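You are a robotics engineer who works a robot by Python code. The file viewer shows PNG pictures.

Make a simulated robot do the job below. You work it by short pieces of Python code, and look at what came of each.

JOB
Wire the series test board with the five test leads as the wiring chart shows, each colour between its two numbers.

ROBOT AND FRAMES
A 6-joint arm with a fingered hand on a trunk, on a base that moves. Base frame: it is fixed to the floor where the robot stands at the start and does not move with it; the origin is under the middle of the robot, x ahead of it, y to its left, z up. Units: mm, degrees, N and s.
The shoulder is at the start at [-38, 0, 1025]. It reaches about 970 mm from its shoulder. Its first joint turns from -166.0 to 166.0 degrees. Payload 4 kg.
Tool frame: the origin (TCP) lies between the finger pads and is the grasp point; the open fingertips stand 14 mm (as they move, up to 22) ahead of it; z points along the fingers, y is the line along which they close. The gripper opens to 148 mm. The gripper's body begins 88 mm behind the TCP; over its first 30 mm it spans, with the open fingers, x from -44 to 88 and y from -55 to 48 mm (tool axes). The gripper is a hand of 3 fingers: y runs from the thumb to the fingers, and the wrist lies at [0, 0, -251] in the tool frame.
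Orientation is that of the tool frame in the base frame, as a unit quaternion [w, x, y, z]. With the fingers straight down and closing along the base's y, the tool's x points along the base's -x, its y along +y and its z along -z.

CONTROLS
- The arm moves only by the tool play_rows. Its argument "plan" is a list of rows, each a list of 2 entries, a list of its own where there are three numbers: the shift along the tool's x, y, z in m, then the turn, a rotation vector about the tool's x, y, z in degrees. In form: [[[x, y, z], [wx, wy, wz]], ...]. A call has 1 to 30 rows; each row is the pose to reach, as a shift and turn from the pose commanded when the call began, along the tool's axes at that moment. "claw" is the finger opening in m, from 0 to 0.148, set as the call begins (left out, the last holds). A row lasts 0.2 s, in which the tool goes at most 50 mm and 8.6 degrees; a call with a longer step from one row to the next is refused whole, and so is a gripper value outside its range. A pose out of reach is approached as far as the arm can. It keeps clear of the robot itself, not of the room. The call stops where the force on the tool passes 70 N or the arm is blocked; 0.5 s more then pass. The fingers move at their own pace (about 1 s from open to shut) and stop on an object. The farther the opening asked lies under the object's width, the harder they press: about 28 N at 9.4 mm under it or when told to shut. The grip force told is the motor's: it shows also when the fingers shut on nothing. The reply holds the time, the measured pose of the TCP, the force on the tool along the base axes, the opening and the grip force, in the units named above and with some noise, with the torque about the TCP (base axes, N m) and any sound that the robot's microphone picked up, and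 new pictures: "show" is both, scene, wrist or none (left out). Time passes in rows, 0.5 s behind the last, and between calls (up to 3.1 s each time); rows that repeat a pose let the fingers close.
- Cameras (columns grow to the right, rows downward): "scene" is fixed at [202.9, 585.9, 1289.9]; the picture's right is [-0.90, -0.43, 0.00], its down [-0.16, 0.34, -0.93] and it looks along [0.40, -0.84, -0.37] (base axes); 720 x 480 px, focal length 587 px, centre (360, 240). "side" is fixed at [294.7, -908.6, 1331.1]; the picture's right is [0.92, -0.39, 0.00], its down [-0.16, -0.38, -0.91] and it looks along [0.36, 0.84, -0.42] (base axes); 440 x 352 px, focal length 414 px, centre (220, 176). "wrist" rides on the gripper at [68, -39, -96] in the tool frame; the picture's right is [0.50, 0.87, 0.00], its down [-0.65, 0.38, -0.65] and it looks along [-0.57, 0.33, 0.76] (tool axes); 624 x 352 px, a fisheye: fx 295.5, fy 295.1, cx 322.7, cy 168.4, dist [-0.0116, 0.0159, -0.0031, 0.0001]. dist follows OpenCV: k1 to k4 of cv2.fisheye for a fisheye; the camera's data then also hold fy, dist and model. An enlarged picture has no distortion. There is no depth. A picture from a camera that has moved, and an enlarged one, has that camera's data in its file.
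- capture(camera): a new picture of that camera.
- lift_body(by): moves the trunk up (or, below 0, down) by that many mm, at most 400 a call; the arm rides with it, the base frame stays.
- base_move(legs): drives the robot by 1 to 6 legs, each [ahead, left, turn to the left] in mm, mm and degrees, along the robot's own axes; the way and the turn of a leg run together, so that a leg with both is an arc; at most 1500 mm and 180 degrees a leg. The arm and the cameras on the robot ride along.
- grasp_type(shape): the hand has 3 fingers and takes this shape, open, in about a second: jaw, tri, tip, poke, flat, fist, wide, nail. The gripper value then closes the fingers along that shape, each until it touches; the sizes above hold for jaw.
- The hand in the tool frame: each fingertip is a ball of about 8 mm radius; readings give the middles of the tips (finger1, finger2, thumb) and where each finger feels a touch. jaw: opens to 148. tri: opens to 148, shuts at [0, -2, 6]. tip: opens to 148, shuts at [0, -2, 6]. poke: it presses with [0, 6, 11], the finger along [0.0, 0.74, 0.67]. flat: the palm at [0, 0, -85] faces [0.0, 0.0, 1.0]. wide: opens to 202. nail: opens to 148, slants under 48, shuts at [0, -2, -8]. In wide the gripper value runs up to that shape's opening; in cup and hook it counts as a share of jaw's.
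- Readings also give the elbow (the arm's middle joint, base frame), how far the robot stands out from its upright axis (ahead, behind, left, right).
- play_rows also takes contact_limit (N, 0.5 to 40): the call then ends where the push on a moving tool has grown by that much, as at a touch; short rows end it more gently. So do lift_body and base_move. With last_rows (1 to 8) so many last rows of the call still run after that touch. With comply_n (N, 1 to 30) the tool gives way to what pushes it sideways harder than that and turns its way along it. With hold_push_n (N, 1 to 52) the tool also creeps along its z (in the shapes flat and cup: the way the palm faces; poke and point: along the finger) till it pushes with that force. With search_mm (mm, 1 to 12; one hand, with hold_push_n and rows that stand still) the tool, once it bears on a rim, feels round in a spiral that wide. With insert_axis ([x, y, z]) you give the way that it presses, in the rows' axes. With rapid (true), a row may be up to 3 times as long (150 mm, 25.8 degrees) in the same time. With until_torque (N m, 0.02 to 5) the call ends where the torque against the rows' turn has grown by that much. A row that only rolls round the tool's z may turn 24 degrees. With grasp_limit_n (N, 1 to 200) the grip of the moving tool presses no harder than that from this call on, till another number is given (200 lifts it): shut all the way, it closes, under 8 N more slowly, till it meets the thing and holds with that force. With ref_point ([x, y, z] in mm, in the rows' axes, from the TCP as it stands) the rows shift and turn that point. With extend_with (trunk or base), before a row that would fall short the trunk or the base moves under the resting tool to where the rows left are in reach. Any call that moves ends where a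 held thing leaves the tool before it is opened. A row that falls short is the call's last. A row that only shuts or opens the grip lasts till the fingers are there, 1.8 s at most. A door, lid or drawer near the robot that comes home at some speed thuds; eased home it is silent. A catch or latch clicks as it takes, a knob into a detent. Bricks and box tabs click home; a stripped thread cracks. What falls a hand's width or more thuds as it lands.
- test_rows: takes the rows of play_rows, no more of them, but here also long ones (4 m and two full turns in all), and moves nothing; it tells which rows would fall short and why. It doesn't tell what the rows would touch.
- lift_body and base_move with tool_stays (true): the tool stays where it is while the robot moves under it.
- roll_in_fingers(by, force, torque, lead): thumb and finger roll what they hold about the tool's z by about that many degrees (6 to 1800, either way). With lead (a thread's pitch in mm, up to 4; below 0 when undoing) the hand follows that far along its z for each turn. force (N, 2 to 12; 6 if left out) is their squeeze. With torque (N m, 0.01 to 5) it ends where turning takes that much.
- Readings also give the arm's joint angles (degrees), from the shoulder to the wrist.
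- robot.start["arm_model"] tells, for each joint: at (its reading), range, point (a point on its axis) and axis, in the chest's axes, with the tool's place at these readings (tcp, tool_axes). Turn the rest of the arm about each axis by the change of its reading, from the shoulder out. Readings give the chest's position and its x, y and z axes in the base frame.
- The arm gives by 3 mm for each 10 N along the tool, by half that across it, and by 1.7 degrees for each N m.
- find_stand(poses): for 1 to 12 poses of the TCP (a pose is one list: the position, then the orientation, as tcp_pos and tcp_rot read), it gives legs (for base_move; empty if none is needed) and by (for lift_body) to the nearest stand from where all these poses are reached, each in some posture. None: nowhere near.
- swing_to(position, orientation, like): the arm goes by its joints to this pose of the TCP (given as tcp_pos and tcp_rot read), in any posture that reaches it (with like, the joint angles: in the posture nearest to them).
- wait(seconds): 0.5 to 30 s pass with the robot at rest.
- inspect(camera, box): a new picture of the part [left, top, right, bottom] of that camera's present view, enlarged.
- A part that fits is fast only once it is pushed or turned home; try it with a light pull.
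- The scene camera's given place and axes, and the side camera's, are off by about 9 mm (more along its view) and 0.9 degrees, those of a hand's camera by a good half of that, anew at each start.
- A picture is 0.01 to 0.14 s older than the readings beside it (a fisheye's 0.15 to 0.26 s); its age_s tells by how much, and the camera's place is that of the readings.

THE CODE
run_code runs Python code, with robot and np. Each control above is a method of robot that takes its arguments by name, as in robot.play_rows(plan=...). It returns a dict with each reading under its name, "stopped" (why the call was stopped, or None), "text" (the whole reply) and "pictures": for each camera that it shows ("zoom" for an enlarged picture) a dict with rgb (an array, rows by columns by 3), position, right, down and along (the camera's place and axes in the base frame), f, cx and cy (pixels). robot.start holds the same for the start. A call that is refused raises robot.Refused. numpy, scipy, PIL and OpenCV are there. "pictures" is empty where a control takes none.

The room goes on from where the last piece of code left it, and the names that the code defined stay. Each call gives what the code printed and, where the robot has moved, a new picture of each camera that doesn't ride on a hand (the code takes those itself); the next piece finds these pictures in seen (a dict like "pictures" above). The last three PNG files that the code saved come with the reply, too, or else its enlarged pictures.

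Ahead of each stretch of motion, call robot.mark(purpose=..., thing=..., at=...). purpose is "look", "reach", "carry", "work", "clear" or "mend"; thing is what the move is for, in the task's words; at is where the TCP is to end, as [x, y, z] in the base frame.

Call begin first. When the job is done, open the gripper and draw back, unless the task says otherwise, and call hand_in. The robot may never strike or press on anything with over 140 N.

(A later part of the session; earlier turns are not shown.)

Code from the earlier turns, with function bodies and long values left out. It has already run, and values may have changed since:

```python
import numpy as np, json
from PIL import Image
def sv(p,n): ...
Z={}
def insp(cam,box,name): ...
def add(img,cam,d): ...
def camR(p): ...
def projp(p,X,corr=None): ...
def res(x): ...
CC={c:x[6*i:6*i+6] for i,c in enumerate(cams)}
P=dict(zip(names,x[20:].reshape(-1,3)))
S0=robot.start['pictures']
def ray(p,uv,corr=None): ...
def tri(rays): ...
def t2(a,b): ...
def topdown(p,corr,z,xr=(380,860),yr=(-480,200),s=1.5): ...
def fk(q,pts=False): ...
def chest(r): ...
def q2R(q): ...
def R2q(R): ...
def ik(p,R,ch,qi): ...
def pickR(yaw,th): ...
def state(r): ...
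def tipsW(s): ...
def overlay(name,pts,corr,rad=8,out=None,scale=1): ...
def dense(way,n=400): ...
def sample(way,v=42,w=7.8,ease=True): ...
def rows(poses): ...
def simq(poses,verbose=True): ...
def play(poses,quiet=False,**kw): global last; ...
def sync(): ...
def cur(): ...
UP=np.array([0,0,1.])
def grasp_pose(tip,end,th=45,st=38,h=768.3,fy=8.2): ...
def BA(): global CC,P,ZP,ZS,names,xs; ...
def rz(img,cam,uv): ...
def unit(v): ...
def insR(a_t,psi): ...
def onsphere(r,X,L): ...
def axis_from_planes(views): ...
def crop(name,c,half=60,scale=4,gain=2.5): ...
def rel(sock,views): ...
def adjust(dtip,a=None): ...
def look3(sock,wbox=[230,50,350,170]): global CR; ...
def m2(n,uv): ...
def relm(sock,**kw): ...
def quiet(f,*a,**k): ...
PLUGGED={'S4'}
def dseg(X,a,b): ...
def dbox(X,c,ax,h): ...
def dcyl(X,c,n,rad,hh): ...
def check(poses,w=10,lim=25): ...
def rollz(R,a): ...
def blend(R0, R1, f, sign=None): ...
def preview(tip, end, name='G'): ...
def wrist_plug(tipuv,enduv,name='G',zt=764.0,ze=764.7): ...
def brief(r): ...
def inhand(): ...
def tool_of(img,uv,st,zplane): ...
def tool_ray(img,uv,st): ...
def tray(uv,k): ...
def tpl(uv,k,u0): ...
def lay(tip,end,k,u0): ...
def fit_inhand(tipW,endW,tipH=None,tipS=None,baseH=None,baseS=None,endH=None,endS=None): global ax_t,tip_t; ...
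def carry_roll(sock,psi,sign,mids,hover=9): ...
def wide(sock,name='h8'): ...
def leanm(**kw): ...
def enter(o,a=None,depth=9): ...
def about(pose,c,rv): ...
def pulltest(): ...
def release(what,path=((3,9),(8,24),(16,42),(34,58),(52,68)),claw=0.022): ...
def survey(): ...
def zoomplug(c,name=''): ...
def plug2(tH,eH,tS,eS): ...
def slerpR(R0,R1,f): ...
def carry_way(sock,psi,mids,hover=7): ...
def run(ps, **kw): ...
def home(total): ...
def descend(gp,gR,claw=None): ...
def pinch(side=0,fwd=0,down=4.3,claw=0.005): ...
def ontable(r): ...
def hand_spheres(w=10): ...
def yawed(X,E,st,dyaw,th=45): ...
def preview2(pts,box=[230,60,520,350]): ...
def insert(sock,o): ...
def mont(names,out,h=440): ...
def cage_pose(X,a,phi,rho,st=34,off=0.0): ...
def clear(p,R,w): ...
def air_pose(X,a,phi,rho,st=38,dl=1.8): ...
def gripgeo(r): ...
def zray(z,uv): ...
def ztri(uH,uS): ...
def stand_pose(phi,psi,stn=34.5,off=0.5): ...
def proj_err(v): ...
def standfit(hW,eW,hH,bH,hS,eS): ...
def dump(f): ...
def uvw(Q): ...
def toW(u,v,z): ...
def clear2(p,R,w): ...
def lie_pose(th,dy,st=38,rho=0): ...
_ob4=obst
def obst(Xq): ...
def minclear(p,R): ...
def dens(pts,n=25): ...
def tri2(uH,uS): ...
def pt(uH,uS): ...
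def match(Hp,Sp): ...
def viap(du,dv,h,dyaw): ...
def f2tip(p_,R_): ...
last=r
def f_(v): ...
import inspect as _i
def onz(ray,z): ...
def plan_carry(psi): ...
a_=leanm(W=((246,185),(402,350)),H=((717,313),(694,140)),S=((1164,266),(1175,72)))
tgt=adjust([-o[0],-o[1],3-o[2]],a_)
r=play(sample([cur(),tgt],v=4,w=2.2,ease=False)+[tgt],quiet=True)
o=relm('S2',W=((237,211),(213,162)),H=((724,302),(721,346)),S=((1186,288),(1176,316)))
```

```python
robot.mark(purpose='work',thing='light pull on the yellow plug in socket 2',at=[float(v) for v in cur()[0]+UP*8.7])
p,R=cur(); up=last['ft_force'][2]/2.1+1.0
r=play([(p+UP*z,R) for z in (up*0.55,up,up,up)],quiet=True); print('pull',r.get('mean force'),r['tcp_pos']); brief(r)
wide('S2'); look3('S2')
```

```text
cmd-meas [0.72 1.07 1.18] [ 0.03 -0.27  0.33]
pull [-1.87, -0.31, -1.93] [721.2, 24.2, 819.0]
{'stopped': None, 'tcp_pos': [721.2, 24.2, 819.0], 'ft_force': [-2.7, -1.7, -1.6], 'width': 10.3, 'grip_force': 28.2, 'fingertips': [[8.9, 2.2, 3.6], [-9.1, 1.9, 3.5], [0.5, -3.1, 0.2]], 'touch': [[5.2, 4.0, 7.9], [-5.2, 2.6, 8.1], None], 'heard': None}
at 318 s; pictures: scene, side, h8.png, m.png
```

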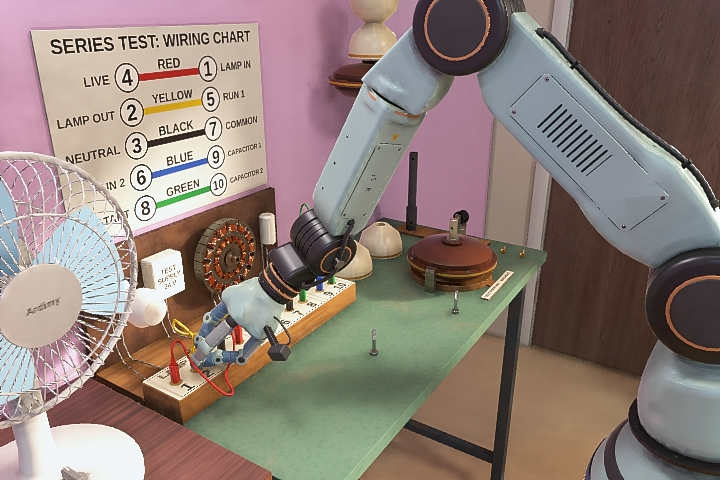

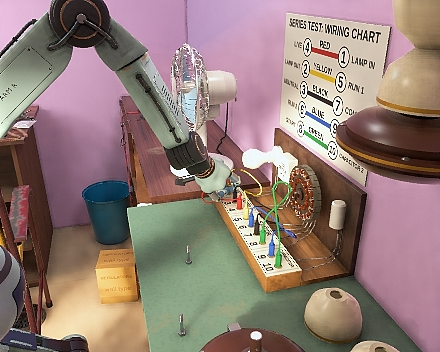

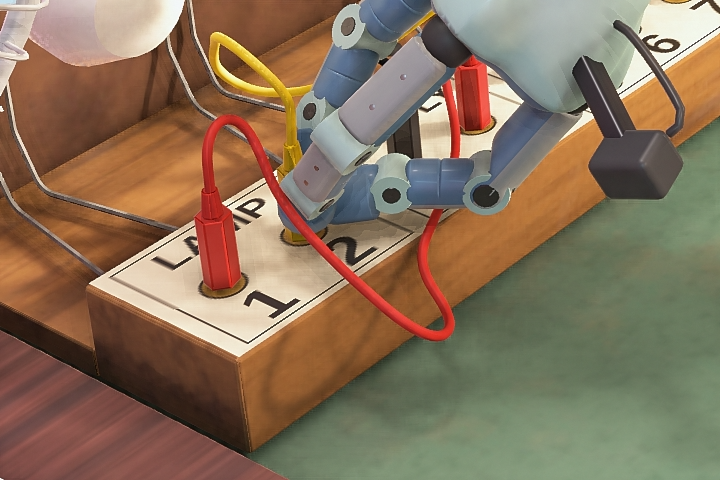

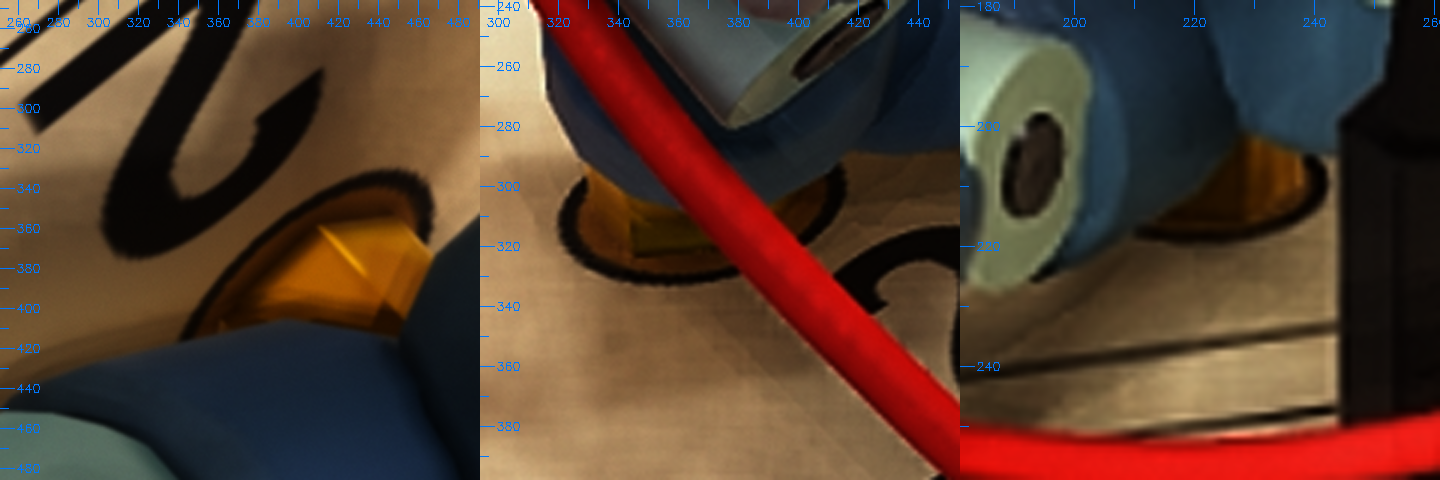

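```python
p,R=cur()
robot.mark(purpose='clear',thing='yellow plug in socket 2',at=[float(v) for v in p])
r=play([(p,R)],claw=0.018,quiet=True); brief(r)
wide('S2'); quiet(insp,'wrist',[180,0,520,340],'G'); look3('S2')
```

```text
cmd-meas [-0.78  1.47 -0.62] [0.04 0.06 0.25]
{'stopped': None, 'tcp_pos': [722.7, 23.8, 820.8], 'ft_force': [0.0, -0.3, 2.8], 'width': 19.1, 'grip_force': 0.1, 'fingertips': [[16.4, 10.4, 6.4], [-16.0, 9.6, 5.8], [-0.2, -13.3, 3.8]], 'touch': [None, None, [0.9, -20.4, 10.1]], 'heard': None}
at 319 s; pictures: scene, side, h8.png, G.png, m.png
```

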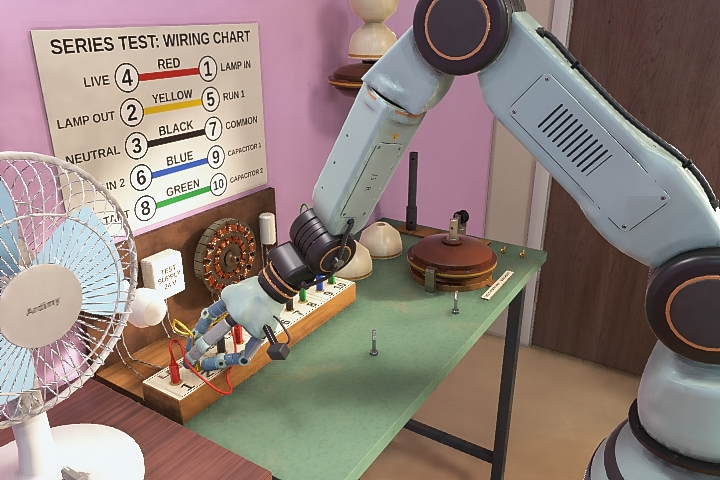

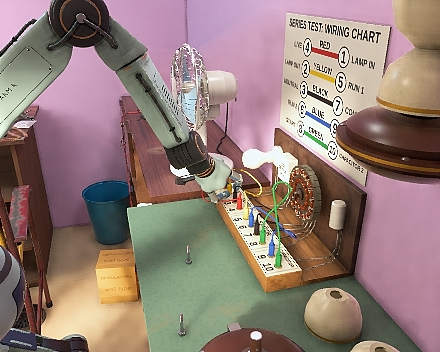

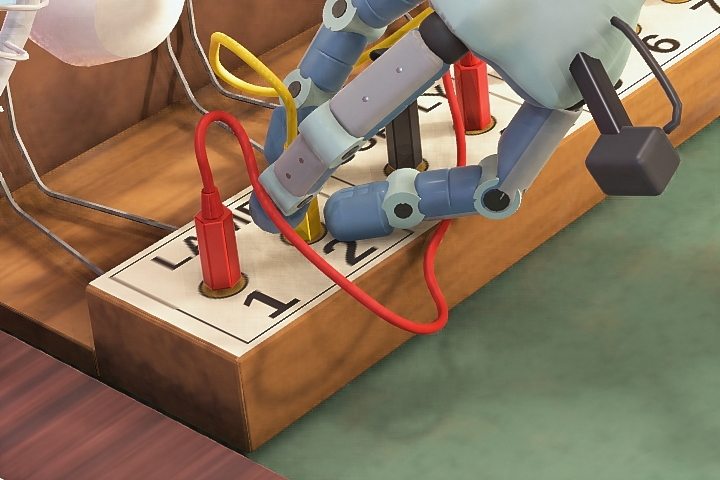

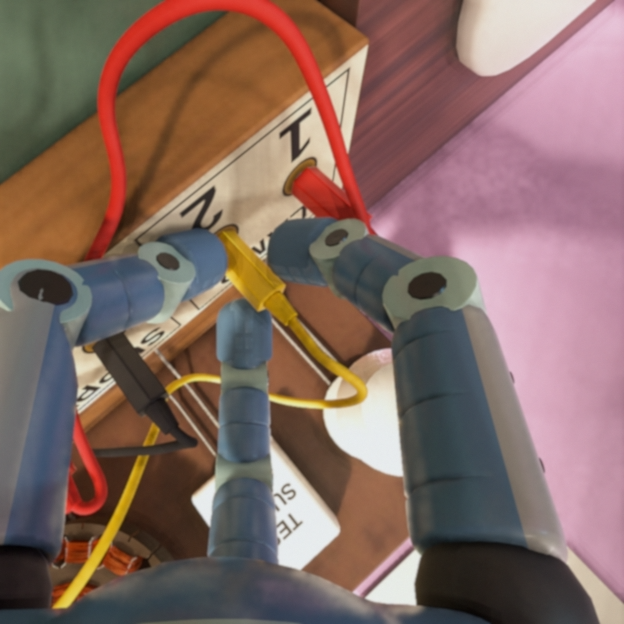

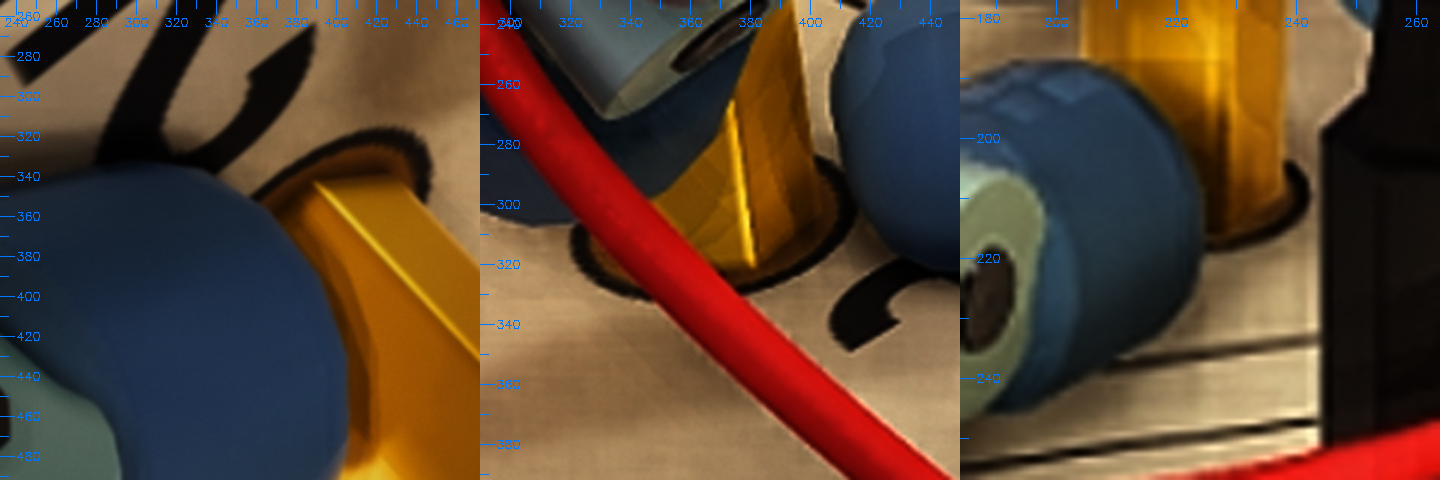

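```python
PLUGGED.add('S2')
p,R=cur(); hz=unit([R[0,2],R[1,2],0])
pa=[(p-hz*b+UP*z,R) for b,z in ((1.5,6),(5,15),(13,28),(26,43),(44,57))]
pf=np.array([575,-25,930.])
tail=sample([pa[-1],(pa[-1][0]+[-35,-12,20],R),(pf,R)],v=34,w=6,ease=False)
tail=tail[:-1]+[(tail[-2][0]*0.3+pf*0.7,R),(pf,R)]
ps=pa+tail; check(ps,21,25)
for q,Q in ps: print(np.round(q))
print(robot.test_rows(plan=rows(ps))['text'])
```

```text
n 10 qmin [   2.    2.  112.  100.   28. -144.    0.] qmax [  13.   30.  137.  115.   34. -136.    0.] step [2. 4. 5. 2. 1. 2. 0.] 
 qend [  12.7    2.4  136.7  100.2   34.3 -136.3    0. ]
{'strip': (-2.0, 'finger', 0), 'plugS2': (0.3, 'finger', 0), 'plugS1': (11.5, 'finger', 0), 'plugS3': (11.6, 'finger', 0)}
[721.  24. 826.]
[718.  22. 835.]
[711.  18. 848.]
[700.  11. 863.]
[685.   1. 877.]
[660.  -9. 892.]
[632. -16. 906.]
[604. -21. 919.]
[584. -24. 927.]
[575. -25. 930.]
every row is in reach
fingertips at the last pose, as now bent (base frame): [[576.0, -6.0, 932.0], [593.0, -33.0, 933.0], [570.0, -29.0, 917.0]]
at 319 s; pictures: scene, side
```

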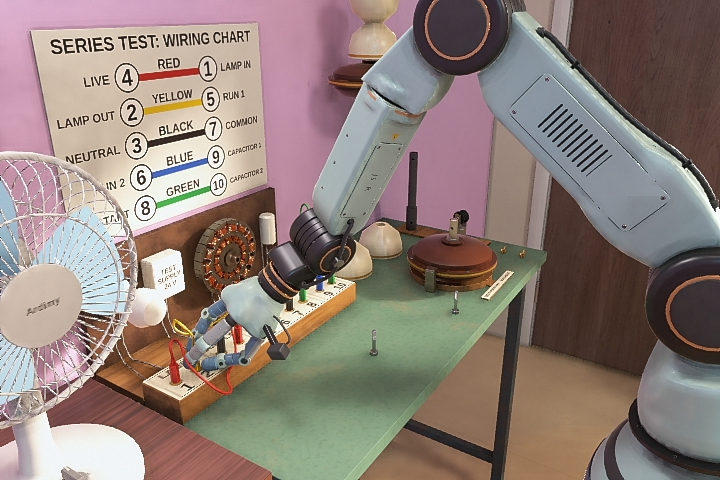

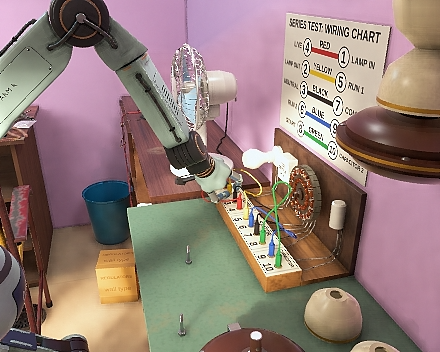

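```python
robot.mark(purpose='clear',thing='yellow plug in socket 2',at=[float(v) for v in pf])
r=play(ps[:6],quiet=True); brief(r)
survey(); quiet(insp,'wrist',[150,0,502,352],'G')
```

```text
cmd-meas [ 1.32  0.45 -0.84] [-0.   -0.02  0.44]
{'stopped': None, 'tcp_pos': [658.3, -9.2, 893.2], 'ft_force': [-0.6, 0.0, 0.2], 'width': 16.8, 'grip_force': 0.1, 'fingertips': [[15.3, 8.6, 6.3], [-14.5, 9.5, 6.1], [-0.1, -16.8, 5.6]], 'touch': None, 'heard': None}
at 321 s; pictures: scene, side, h11.png, s11.png, G.png
```

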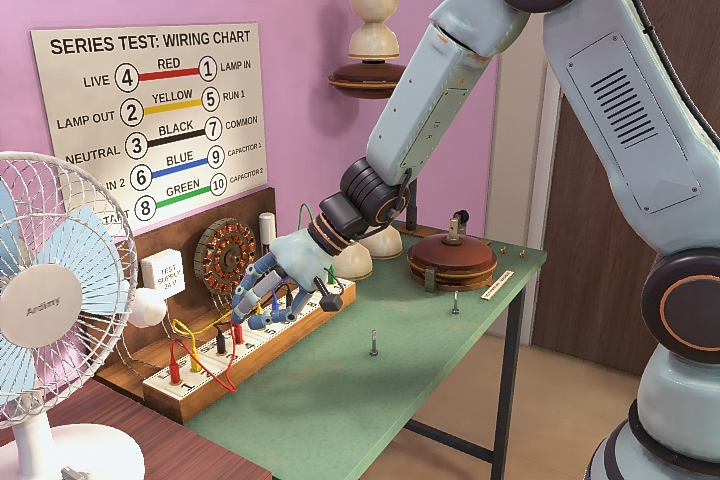

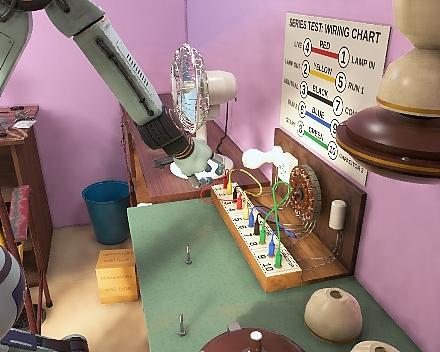

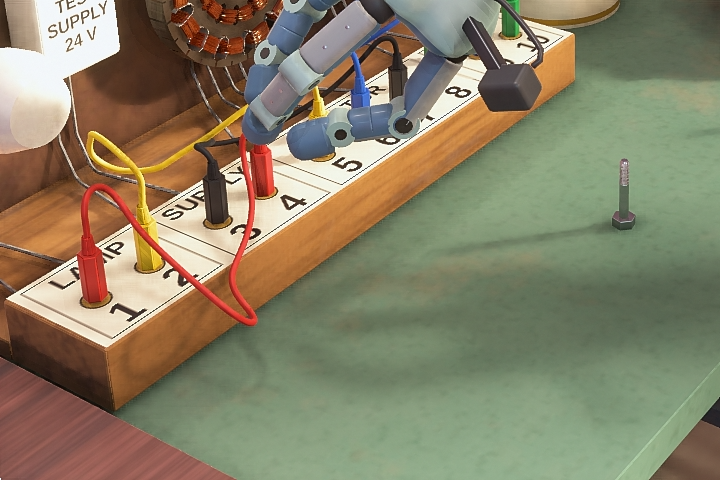

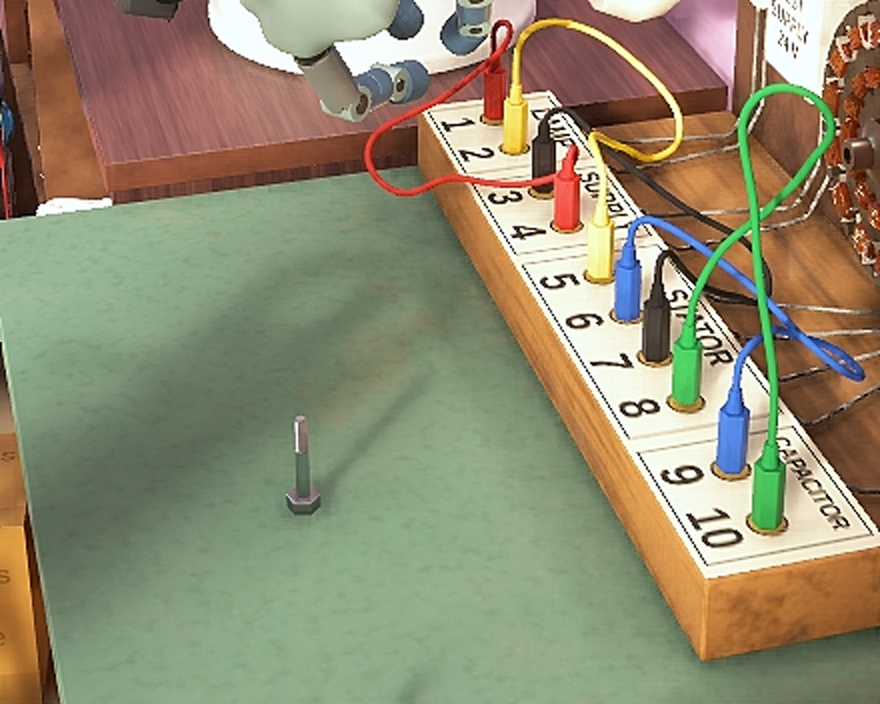

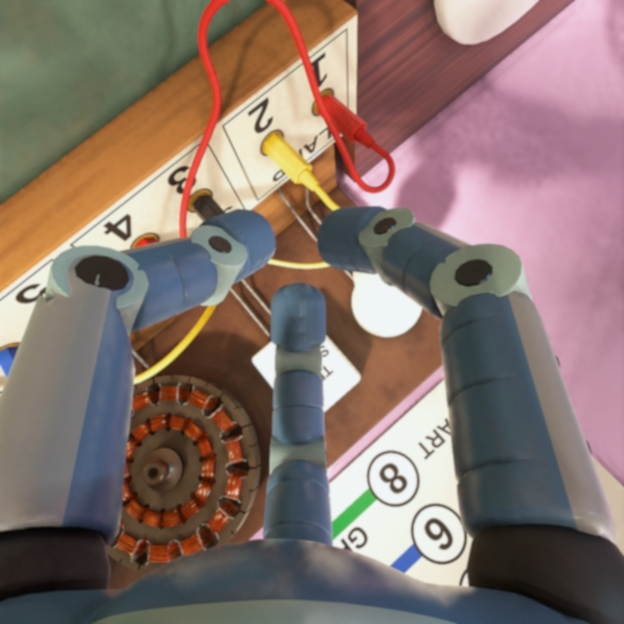

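```python
p,R=cur(); pf=np.array([560,-25,960.])
ps=sample([(p,R),(np.array([615,-18,920.]),R),(pf,R)],v=34,w=6); check(ps,80,40)
robot.mark(purpose='clear',thing='the wired test board',at=[float(v) for v in pf])
r=play(ps,claw=0.08,quiet=True); brief(r)
survey()
quiet(insp,'scene',[20,15,290,240],'chart')
```

```text
n 5 qmin [   8.   -4.  126.   92.   32. -137.    0.] qmax [  14.   13.  138.  104.   34. -127.    0.] step [2. 5. 4. 4. 1. 3. 0.] 
 qend [  13.5   -3.7  137.8   92.2   34.4 -127.4    0. ]
{}
cmd-meas [0.2 0.7 2.2] [-0.   -0.02  0.44]
{'stopped': None, 'tcp_pos': [559.8, -25.7, 957.8], 'ft_force': [0.2, 0.1, 0.0], 'width': 79.3, 'grip_force': 0.0, 'fingertips': [[40.5, 23.7, 6.4], [-41.8, 23.7, 6.3], [0.3, -48.3, 6.2]], 'touch': None, 'heard': None}
at 322 s; pictures: scene, side, h11.png, s11.png, chart.png
```

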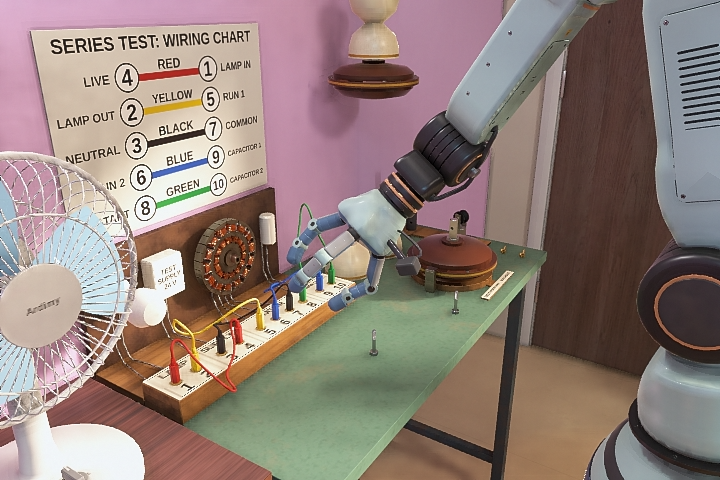

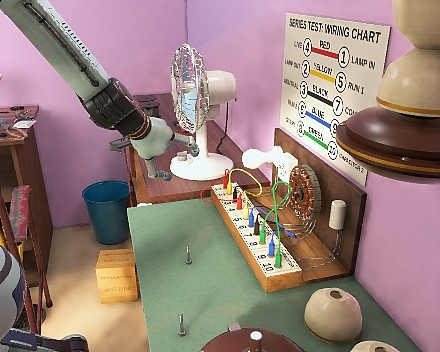

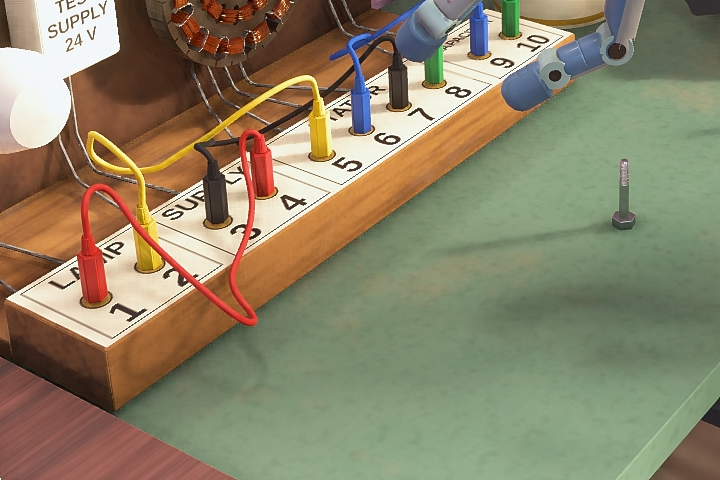

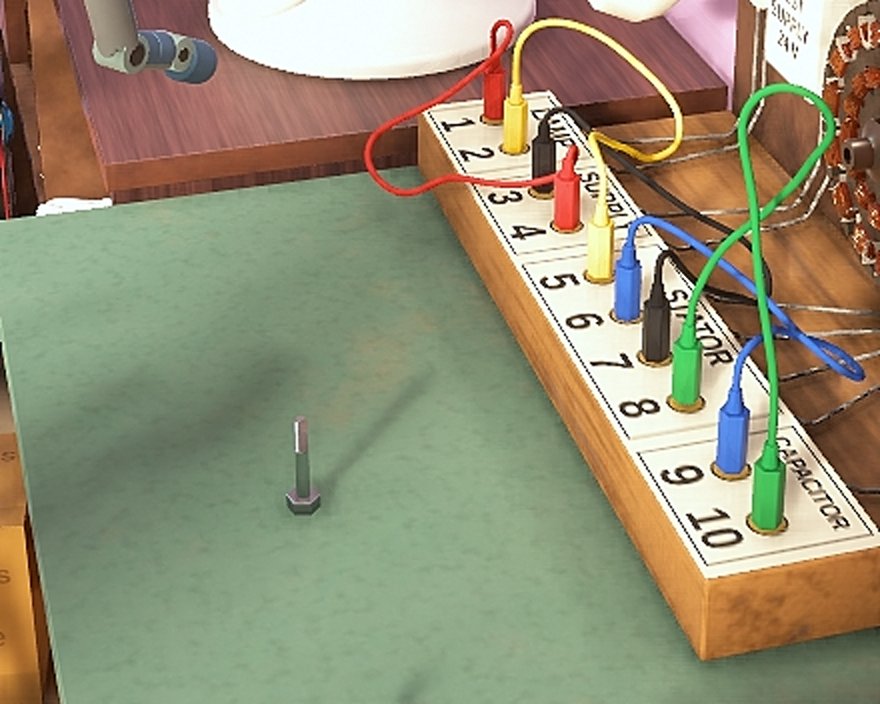

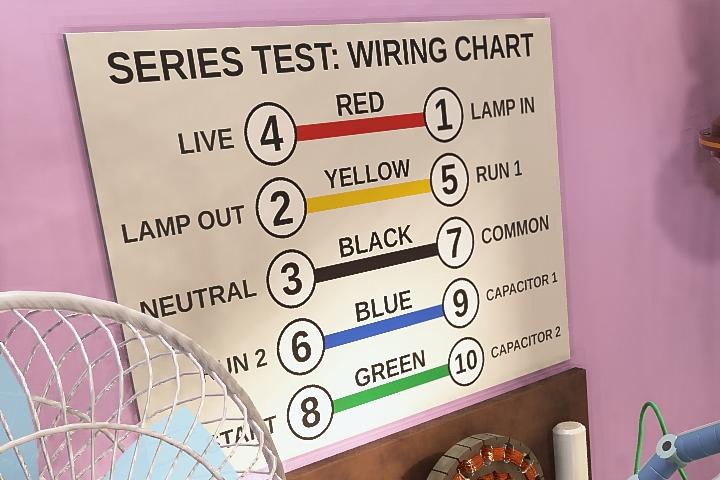

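```python
from PIL import ImageDraw
def tiles(cam,half):
    T=[]
    for k in range(1,11):
        c=P['S%d'%k]+[0,0,14]; a=projp(S0[cam],c,CC[cam])
        W_,H_=(720,480) if cam=='scene' else (440,352)
        hw=half*W_/H_
        r=robot.inspect(camera=cam,box=[int(a[0]-hw),int(a[1]-half),int(a[0]+hw),int(a[1]+half)])
        z=r['pictures']['zoom']; im=z['rgb']
        Image.fromarray(im)
        c2=projp(z,c,CC[cam]); s=z['f']/np.linalg.norm(c-np.array(z['position']))
        x0,y0=c2[0]-s*18,c2[1]-s*32
        t=Image.fromarray(im).transform((240,360),Image.EXTENT,(x0,y0,x0+s*36,y0+s*54),Image.BICUBIC)
        ImageDraw.Draw(t).text((4,4),str(k),fill=(255,0,255)); T.append(np.array(t))
    return np.vstack([np.hstack(T[:5]),np.hstack(T[5:])])
Image.fromarray(tiles('scene',40)).save('fa.png'); Image.fromarray(tiles('side',29)).save('fb.png')
A=np.array(S0['scene']['rgb']); Image.fromarray(np.vstack([A,robot.capture(camera='scene')['pictures']['scene']['rgb']])).save('fc.png')
```

```text
at 322 s; pictures: fa.png, fb.png, fc.png
```

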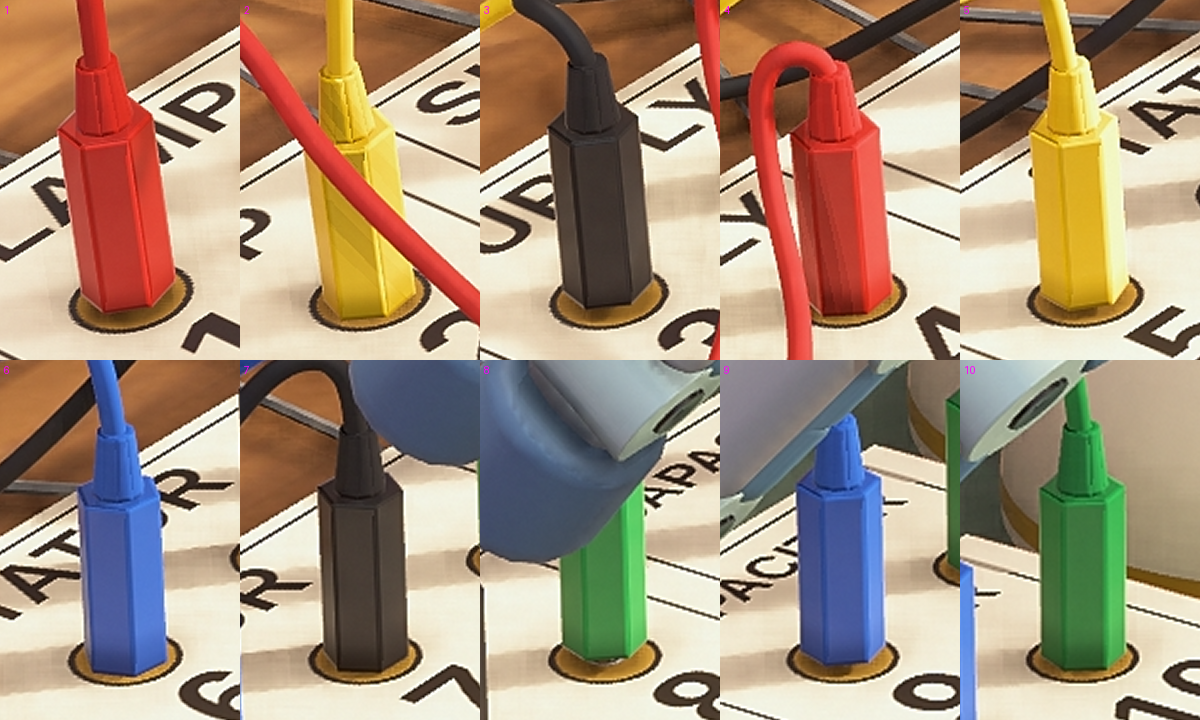

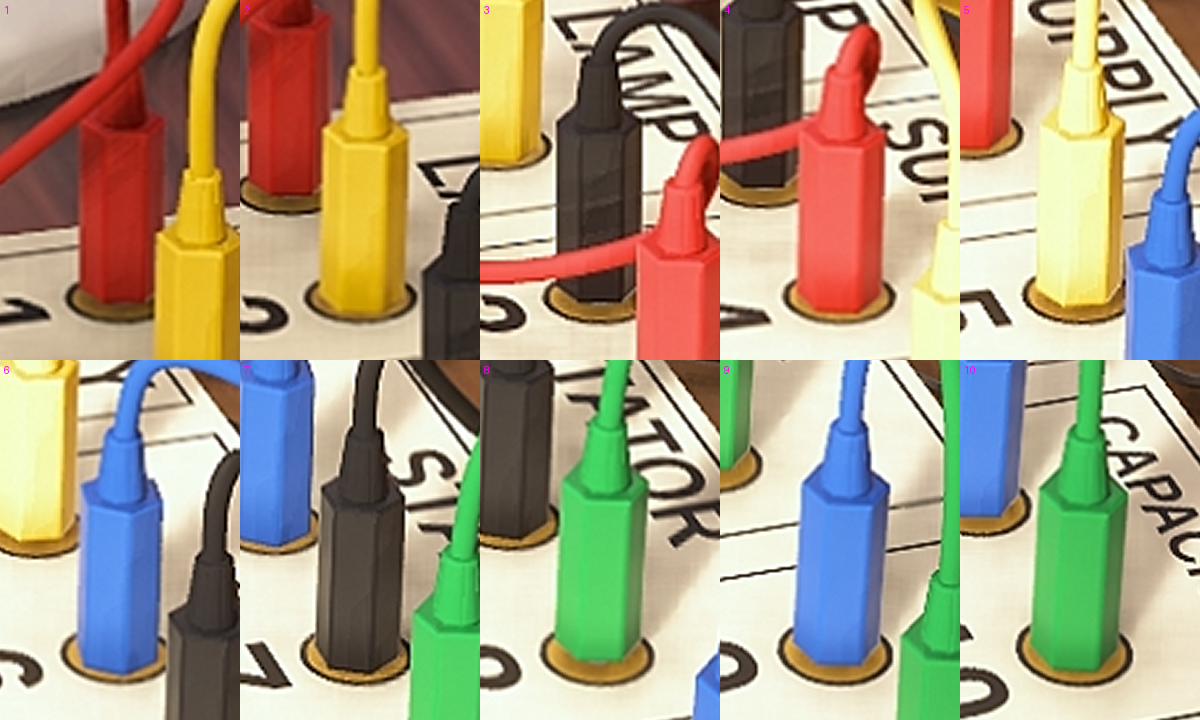

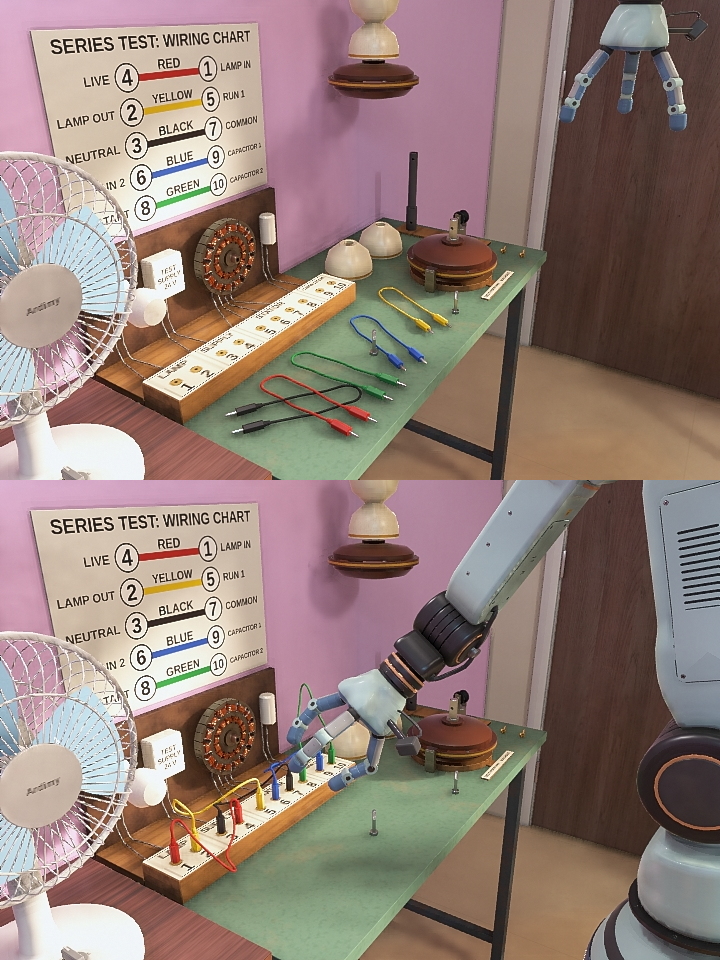

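```python
print(list(Z.keys()))
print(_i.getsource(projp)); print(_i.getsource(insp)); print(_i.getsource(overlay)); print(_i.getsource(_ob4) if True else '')
r=robot.capture(camera='wrist'); Image.fromarray(r['pictures']['wrist']['rgb']).resize((1248,704),Image.BICUBIC).save('fw.png')
```

```text
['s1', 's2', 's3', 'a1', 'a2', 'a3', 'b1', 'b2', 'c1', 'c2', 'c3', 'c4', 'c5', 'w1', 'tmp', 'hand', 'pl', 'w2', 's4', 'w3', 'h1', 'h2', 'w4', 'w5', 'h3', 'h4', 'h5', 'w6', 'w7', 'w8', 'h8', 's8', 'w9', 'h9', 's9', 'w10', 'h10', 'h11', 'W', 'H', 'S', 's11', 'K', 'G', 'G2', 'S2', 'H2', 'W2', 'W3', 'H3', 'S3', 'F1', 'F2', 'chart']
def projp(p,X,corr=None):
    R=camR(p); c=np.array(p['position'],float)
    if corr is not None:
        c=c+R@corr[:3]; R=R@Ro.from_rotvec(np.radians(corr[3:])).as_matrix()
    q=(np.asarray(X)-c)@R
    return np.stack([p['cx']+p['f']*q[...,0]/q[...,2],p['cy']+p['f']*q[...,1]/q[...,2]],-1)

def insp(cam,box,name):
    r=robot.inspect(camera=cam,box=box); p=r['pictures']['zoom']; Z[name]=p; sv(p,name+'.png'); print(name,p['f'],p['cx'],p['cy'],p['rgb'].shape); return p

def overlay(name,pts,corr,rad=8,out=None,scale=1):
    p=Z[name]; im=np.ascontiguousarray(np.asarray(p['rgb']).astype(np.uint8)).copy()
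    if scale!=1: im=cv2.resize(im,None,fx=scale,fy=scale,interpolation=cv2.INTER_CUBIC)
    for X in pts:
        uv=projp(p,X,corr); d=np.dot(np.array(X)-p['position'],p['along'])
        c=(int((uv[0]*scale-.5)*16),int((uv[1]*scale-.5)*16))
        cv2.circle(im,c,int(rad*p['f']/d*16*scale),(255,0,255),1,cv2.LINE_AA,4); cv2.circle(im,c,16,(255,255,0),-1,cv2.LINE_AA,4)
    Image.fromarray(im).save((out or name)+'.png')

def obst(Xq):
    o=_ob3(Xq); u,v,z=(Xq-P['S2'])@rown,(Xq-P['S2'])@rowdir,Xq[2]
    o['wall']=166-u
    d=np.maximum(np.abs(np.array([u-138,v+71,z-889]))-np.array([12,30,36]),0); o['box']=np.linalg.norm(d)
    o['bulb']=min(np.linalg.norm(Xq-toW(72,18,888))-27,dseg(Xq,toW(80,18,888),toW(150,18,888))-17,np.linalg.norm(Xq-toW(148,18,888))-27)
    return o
at 322 s; pictures: fw.png
```

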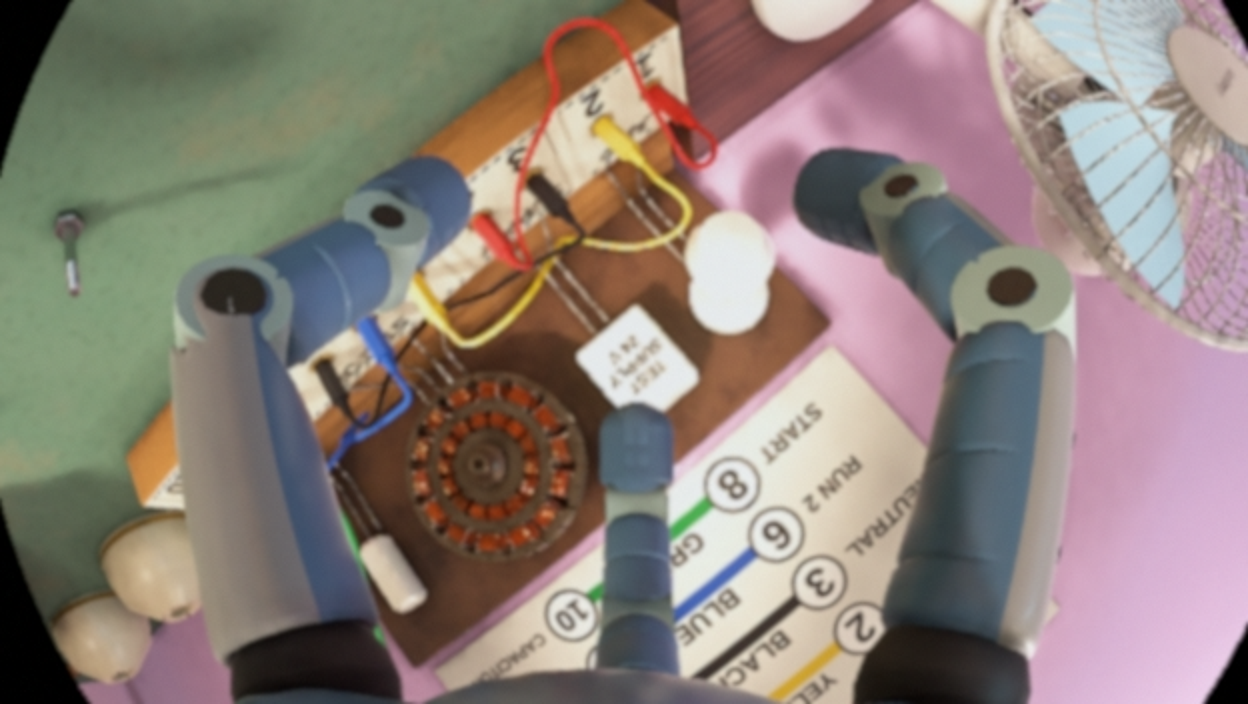

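```python
ZZ={}
def basetiles(cam,half,ks=range(1,11),store=ZZ):
    T=[]
    for k in ks:
        c=P['S%d'%k]; a=projp(S0[cam],c+[0,0,14],CC[cam])
        W_,H_=(720,480) if cam=='scene' else (440,352)
        hw=half*W_/H_; acc=[]
        for _ in range(3):
            z=robot.inspect(camera=cam,box=[int(a[0]-hw),int(a[1]-half),int(a[0]+hw),int(a[1]+half)])['pictures']['zoom']; acc.append(z['rgb'].astype(float))
        im=np.mean(acc,0).astype(np.uint8); store[(cam,k)]=(z,im)
        c2=projp(z,c,CC[cam]); s=z['f']/np.linalg.norm(c-np.array(z['position']))
        x0,y0=c2[0]-s*10,c2[1]-s*9
        t=Image.fromarray(im).transform((300,240),Image.EXTENT,(x0,y0,x0+s*20,y0+s*16),Image.BICUBIC)
        d=ImageDraw.Draw(t); d.text((4,4),str(k),fill=(255,0,255))
        # where the lower rim of a body of radius 5.6 would show at gaps of 0,1,2,3 mm
        f=unit(np.r_[(np.array(z['position'])-c)[:2],0])
        for g in range(4):
            q=(projp(z,c+f*5.6+UP*g,CC[cam])-[x0,y0])/s*15
            d.line([(q[0]-6,q[1]),(q[0]+6,q[1])],fill=(0,255,255)); d.text((q[0]+8,q[1]-5),str(g),fill=(0,255,255))
        T.append(np.array(t))
    while len(T)%5: T.append(np.zeros_like(T[0]))
    return np.vstack([np.hstack(T[i:i+5]) for i in range(0,len(T),5)])
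Image.fromarray(basetiles('scene',30)).save('fa.png'); Image.fromarray(basetiles('side',24)).save('fb.png')
```

```text
at 322 s; pictures: fa.png, fb.png
```

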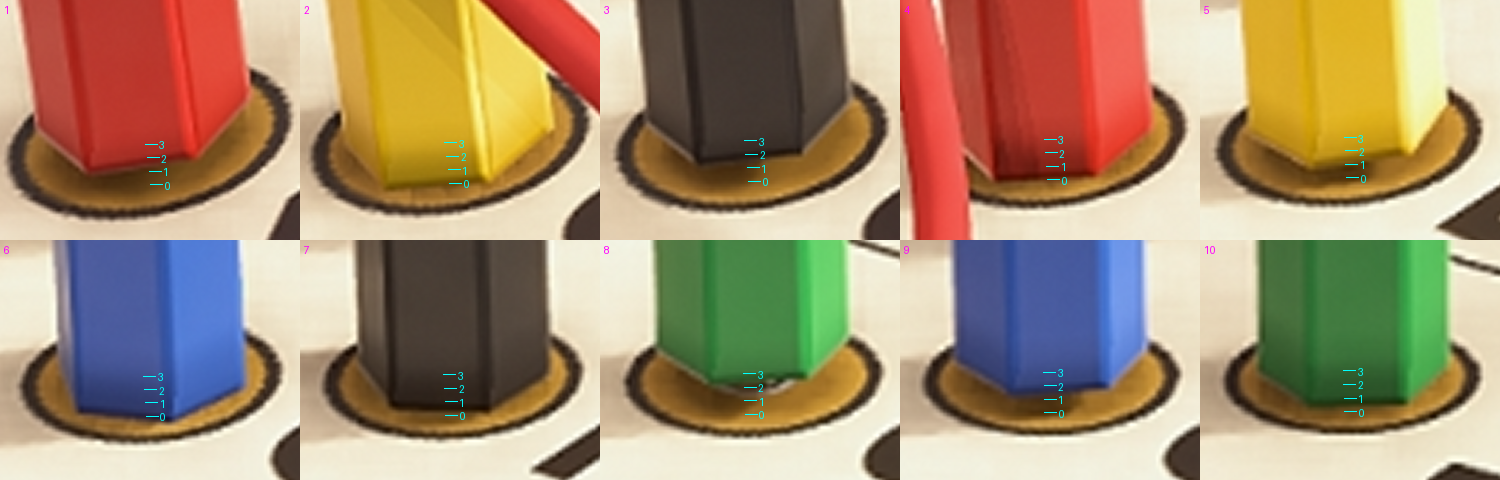

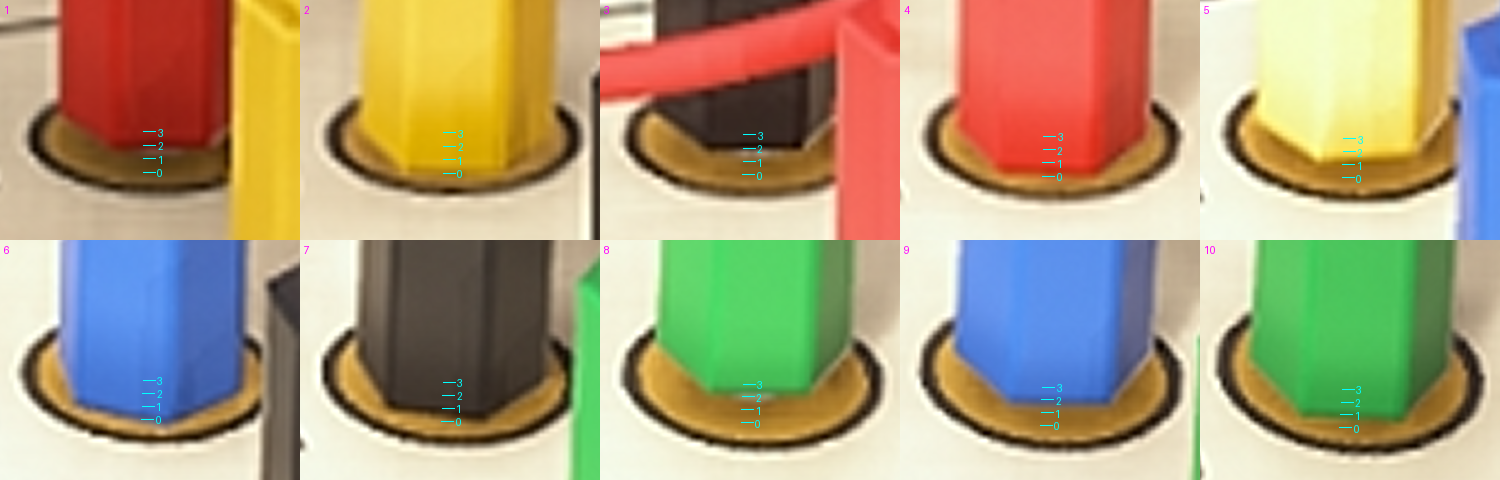

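```python
from scipy.interpolate import splprep, splev
def resamp(pts,n=160):
    pts=np.array(pts,float); t,u=splprep(pts.T,s=0,k=min(3,len(pts)-1)); return np.array(splev(np.linspace(0,1,n),t)).T
def trace3(ph,pss,nh='h11',ns='s11',n=160):
    A=[rz(nh,'scene',u) for u in resamp(ph,n)]; B=[rz(ns,'side',u/2) for u in resamp(pss,n)]
    oa=A[0][0]; ob=B[0][0]; da=np.array([a[1] for a in A]); db=np.array([b[1] for b in B])
    da/=np.linalg.norm(da,axis=1)[:,None]; db/=np.linalg.norm(db,axis=1)[:,None]
    N=np.cross(da[:,None],db[None]); C=np.abs(N@(ob-oa))/np.linalg.norm(N,axis=2)
    D=np.full((n+1,n+1),1e9); D[0,0]=0
    for i in range(n):
        for j in range(n): D[i+1,j+1]=C[i,j]+min(D[i,j],D[i,j+1]+.15,D[i+1,j]+.15)
    i=j=n; path=[]
    while i>0 and j>0:
        path.append((i-1,j-1)); k=np.argmin([D[i-1,j-1],D[i-1,j]+.15,D[i,j-1]+.15]); i,j=[(i-1,j-1),(i-1,j),(i,j-1)][k]
    Xs=np.array([tri([(oa,da[i]),(ob,db[j])])[0] for i,j in path[::-1]]); print('gap',np.mean([C[i,j] for i,j in path]).round(2),'len',np.linalg.norm(np.diff(Xs[::6],axis=0),axis=1).sum().round())
    return Xs
CORD={}
CORD['red']=trace3([(87,235),(85,205),(92,187),(105,188),(125,207),(150,240),(190,278),(225,308),(248,323),(255,316),(243,303),(233,280),(240,255),(251,220),(250,190),(244,150),(248,132),(258,133),(261,142)],
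 [(494,62),(494,35),(501,21),(509,28),(500,50),(470,78),(420,108),(380,130),(367,158),(378,183),(405,191),(440,180),(480,181),(540,182),(565,172),(575,152),(569,153),(567,165)])
CORD['yellow']=trace3([(142,208),(140,178),(122,155),(95,133),(91,150),(105,167),(140,171),(175,158),(230,122),(275,92),(303,79),(315,86),(318,98)],
 [(515,85),(517,45),(540,22),(580,27),(640,70),(676,120),(670,152),(635,158),(597,136),(592,145),(603,180),(602,205)])
for k,v in CORD.items():
    print(k); print(np.round(v[::10]))
quiet(insp,'side',[215,165,305,237],'s12'); overlay('s12',[],CC['side'],scale=2)
quiet(insp,'scene',[215,195,365,345][0:2]+[395,315],'h12')
```

```text
gap 0.55 len 311.0
gap 0.29 len 315.0
red
[[734.  68. 836.]
 [734.  69. 850.]
 [736.  58. 861.]
 [728.  49. 850.]
 [716.  51. 839.]
 [702.  53. 830.]
 [687.  55. 822.]
 [671.  57. 817.]
 [657.  57. 808.]
 [650.  45. 795.]
 [659.  32. 787.]
 [675.  26. 790.]
 [685.  13. 798.]
 [690.  -5. 805.]
 [701. -24. 811.]
 [712. -38. 816.]
 [722. -49. 825.]
 [722. -57. 840.]]
yellow
[[ 729.   33.  836.]
 [ 728.   32.  852.]
 [ 733.   33.  862.]
 [ 744.   32.  871.]
 [ 757.   26.  871.]
 [ 769.   18.  866.]
 [ 779.   12.  858.]
 [ 788.    4.  849.]
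 [ 797.   -3.  839.]
 [ 803.  -10.  827.]
 [ 802.  -19.  815.]
 [ 791.  -27.  810.]
 [ 780.  -35.  813.]
 [ 769.  -42.  818.]
 [ 757.  -36.  828.]
 [ 747.  -36.  835.]
 [ 740.  -47.  841.]
 [ 733.  -57.  846.]
 [ 727.  -68.  850.]
 [ 720.  -80.  856.]
 [ 713.  -93.  860.]
 [ 712. -105.  851.]
 [ 712. -110.  840.]]
at 322 s; pictures: s12.png, h12.png
```

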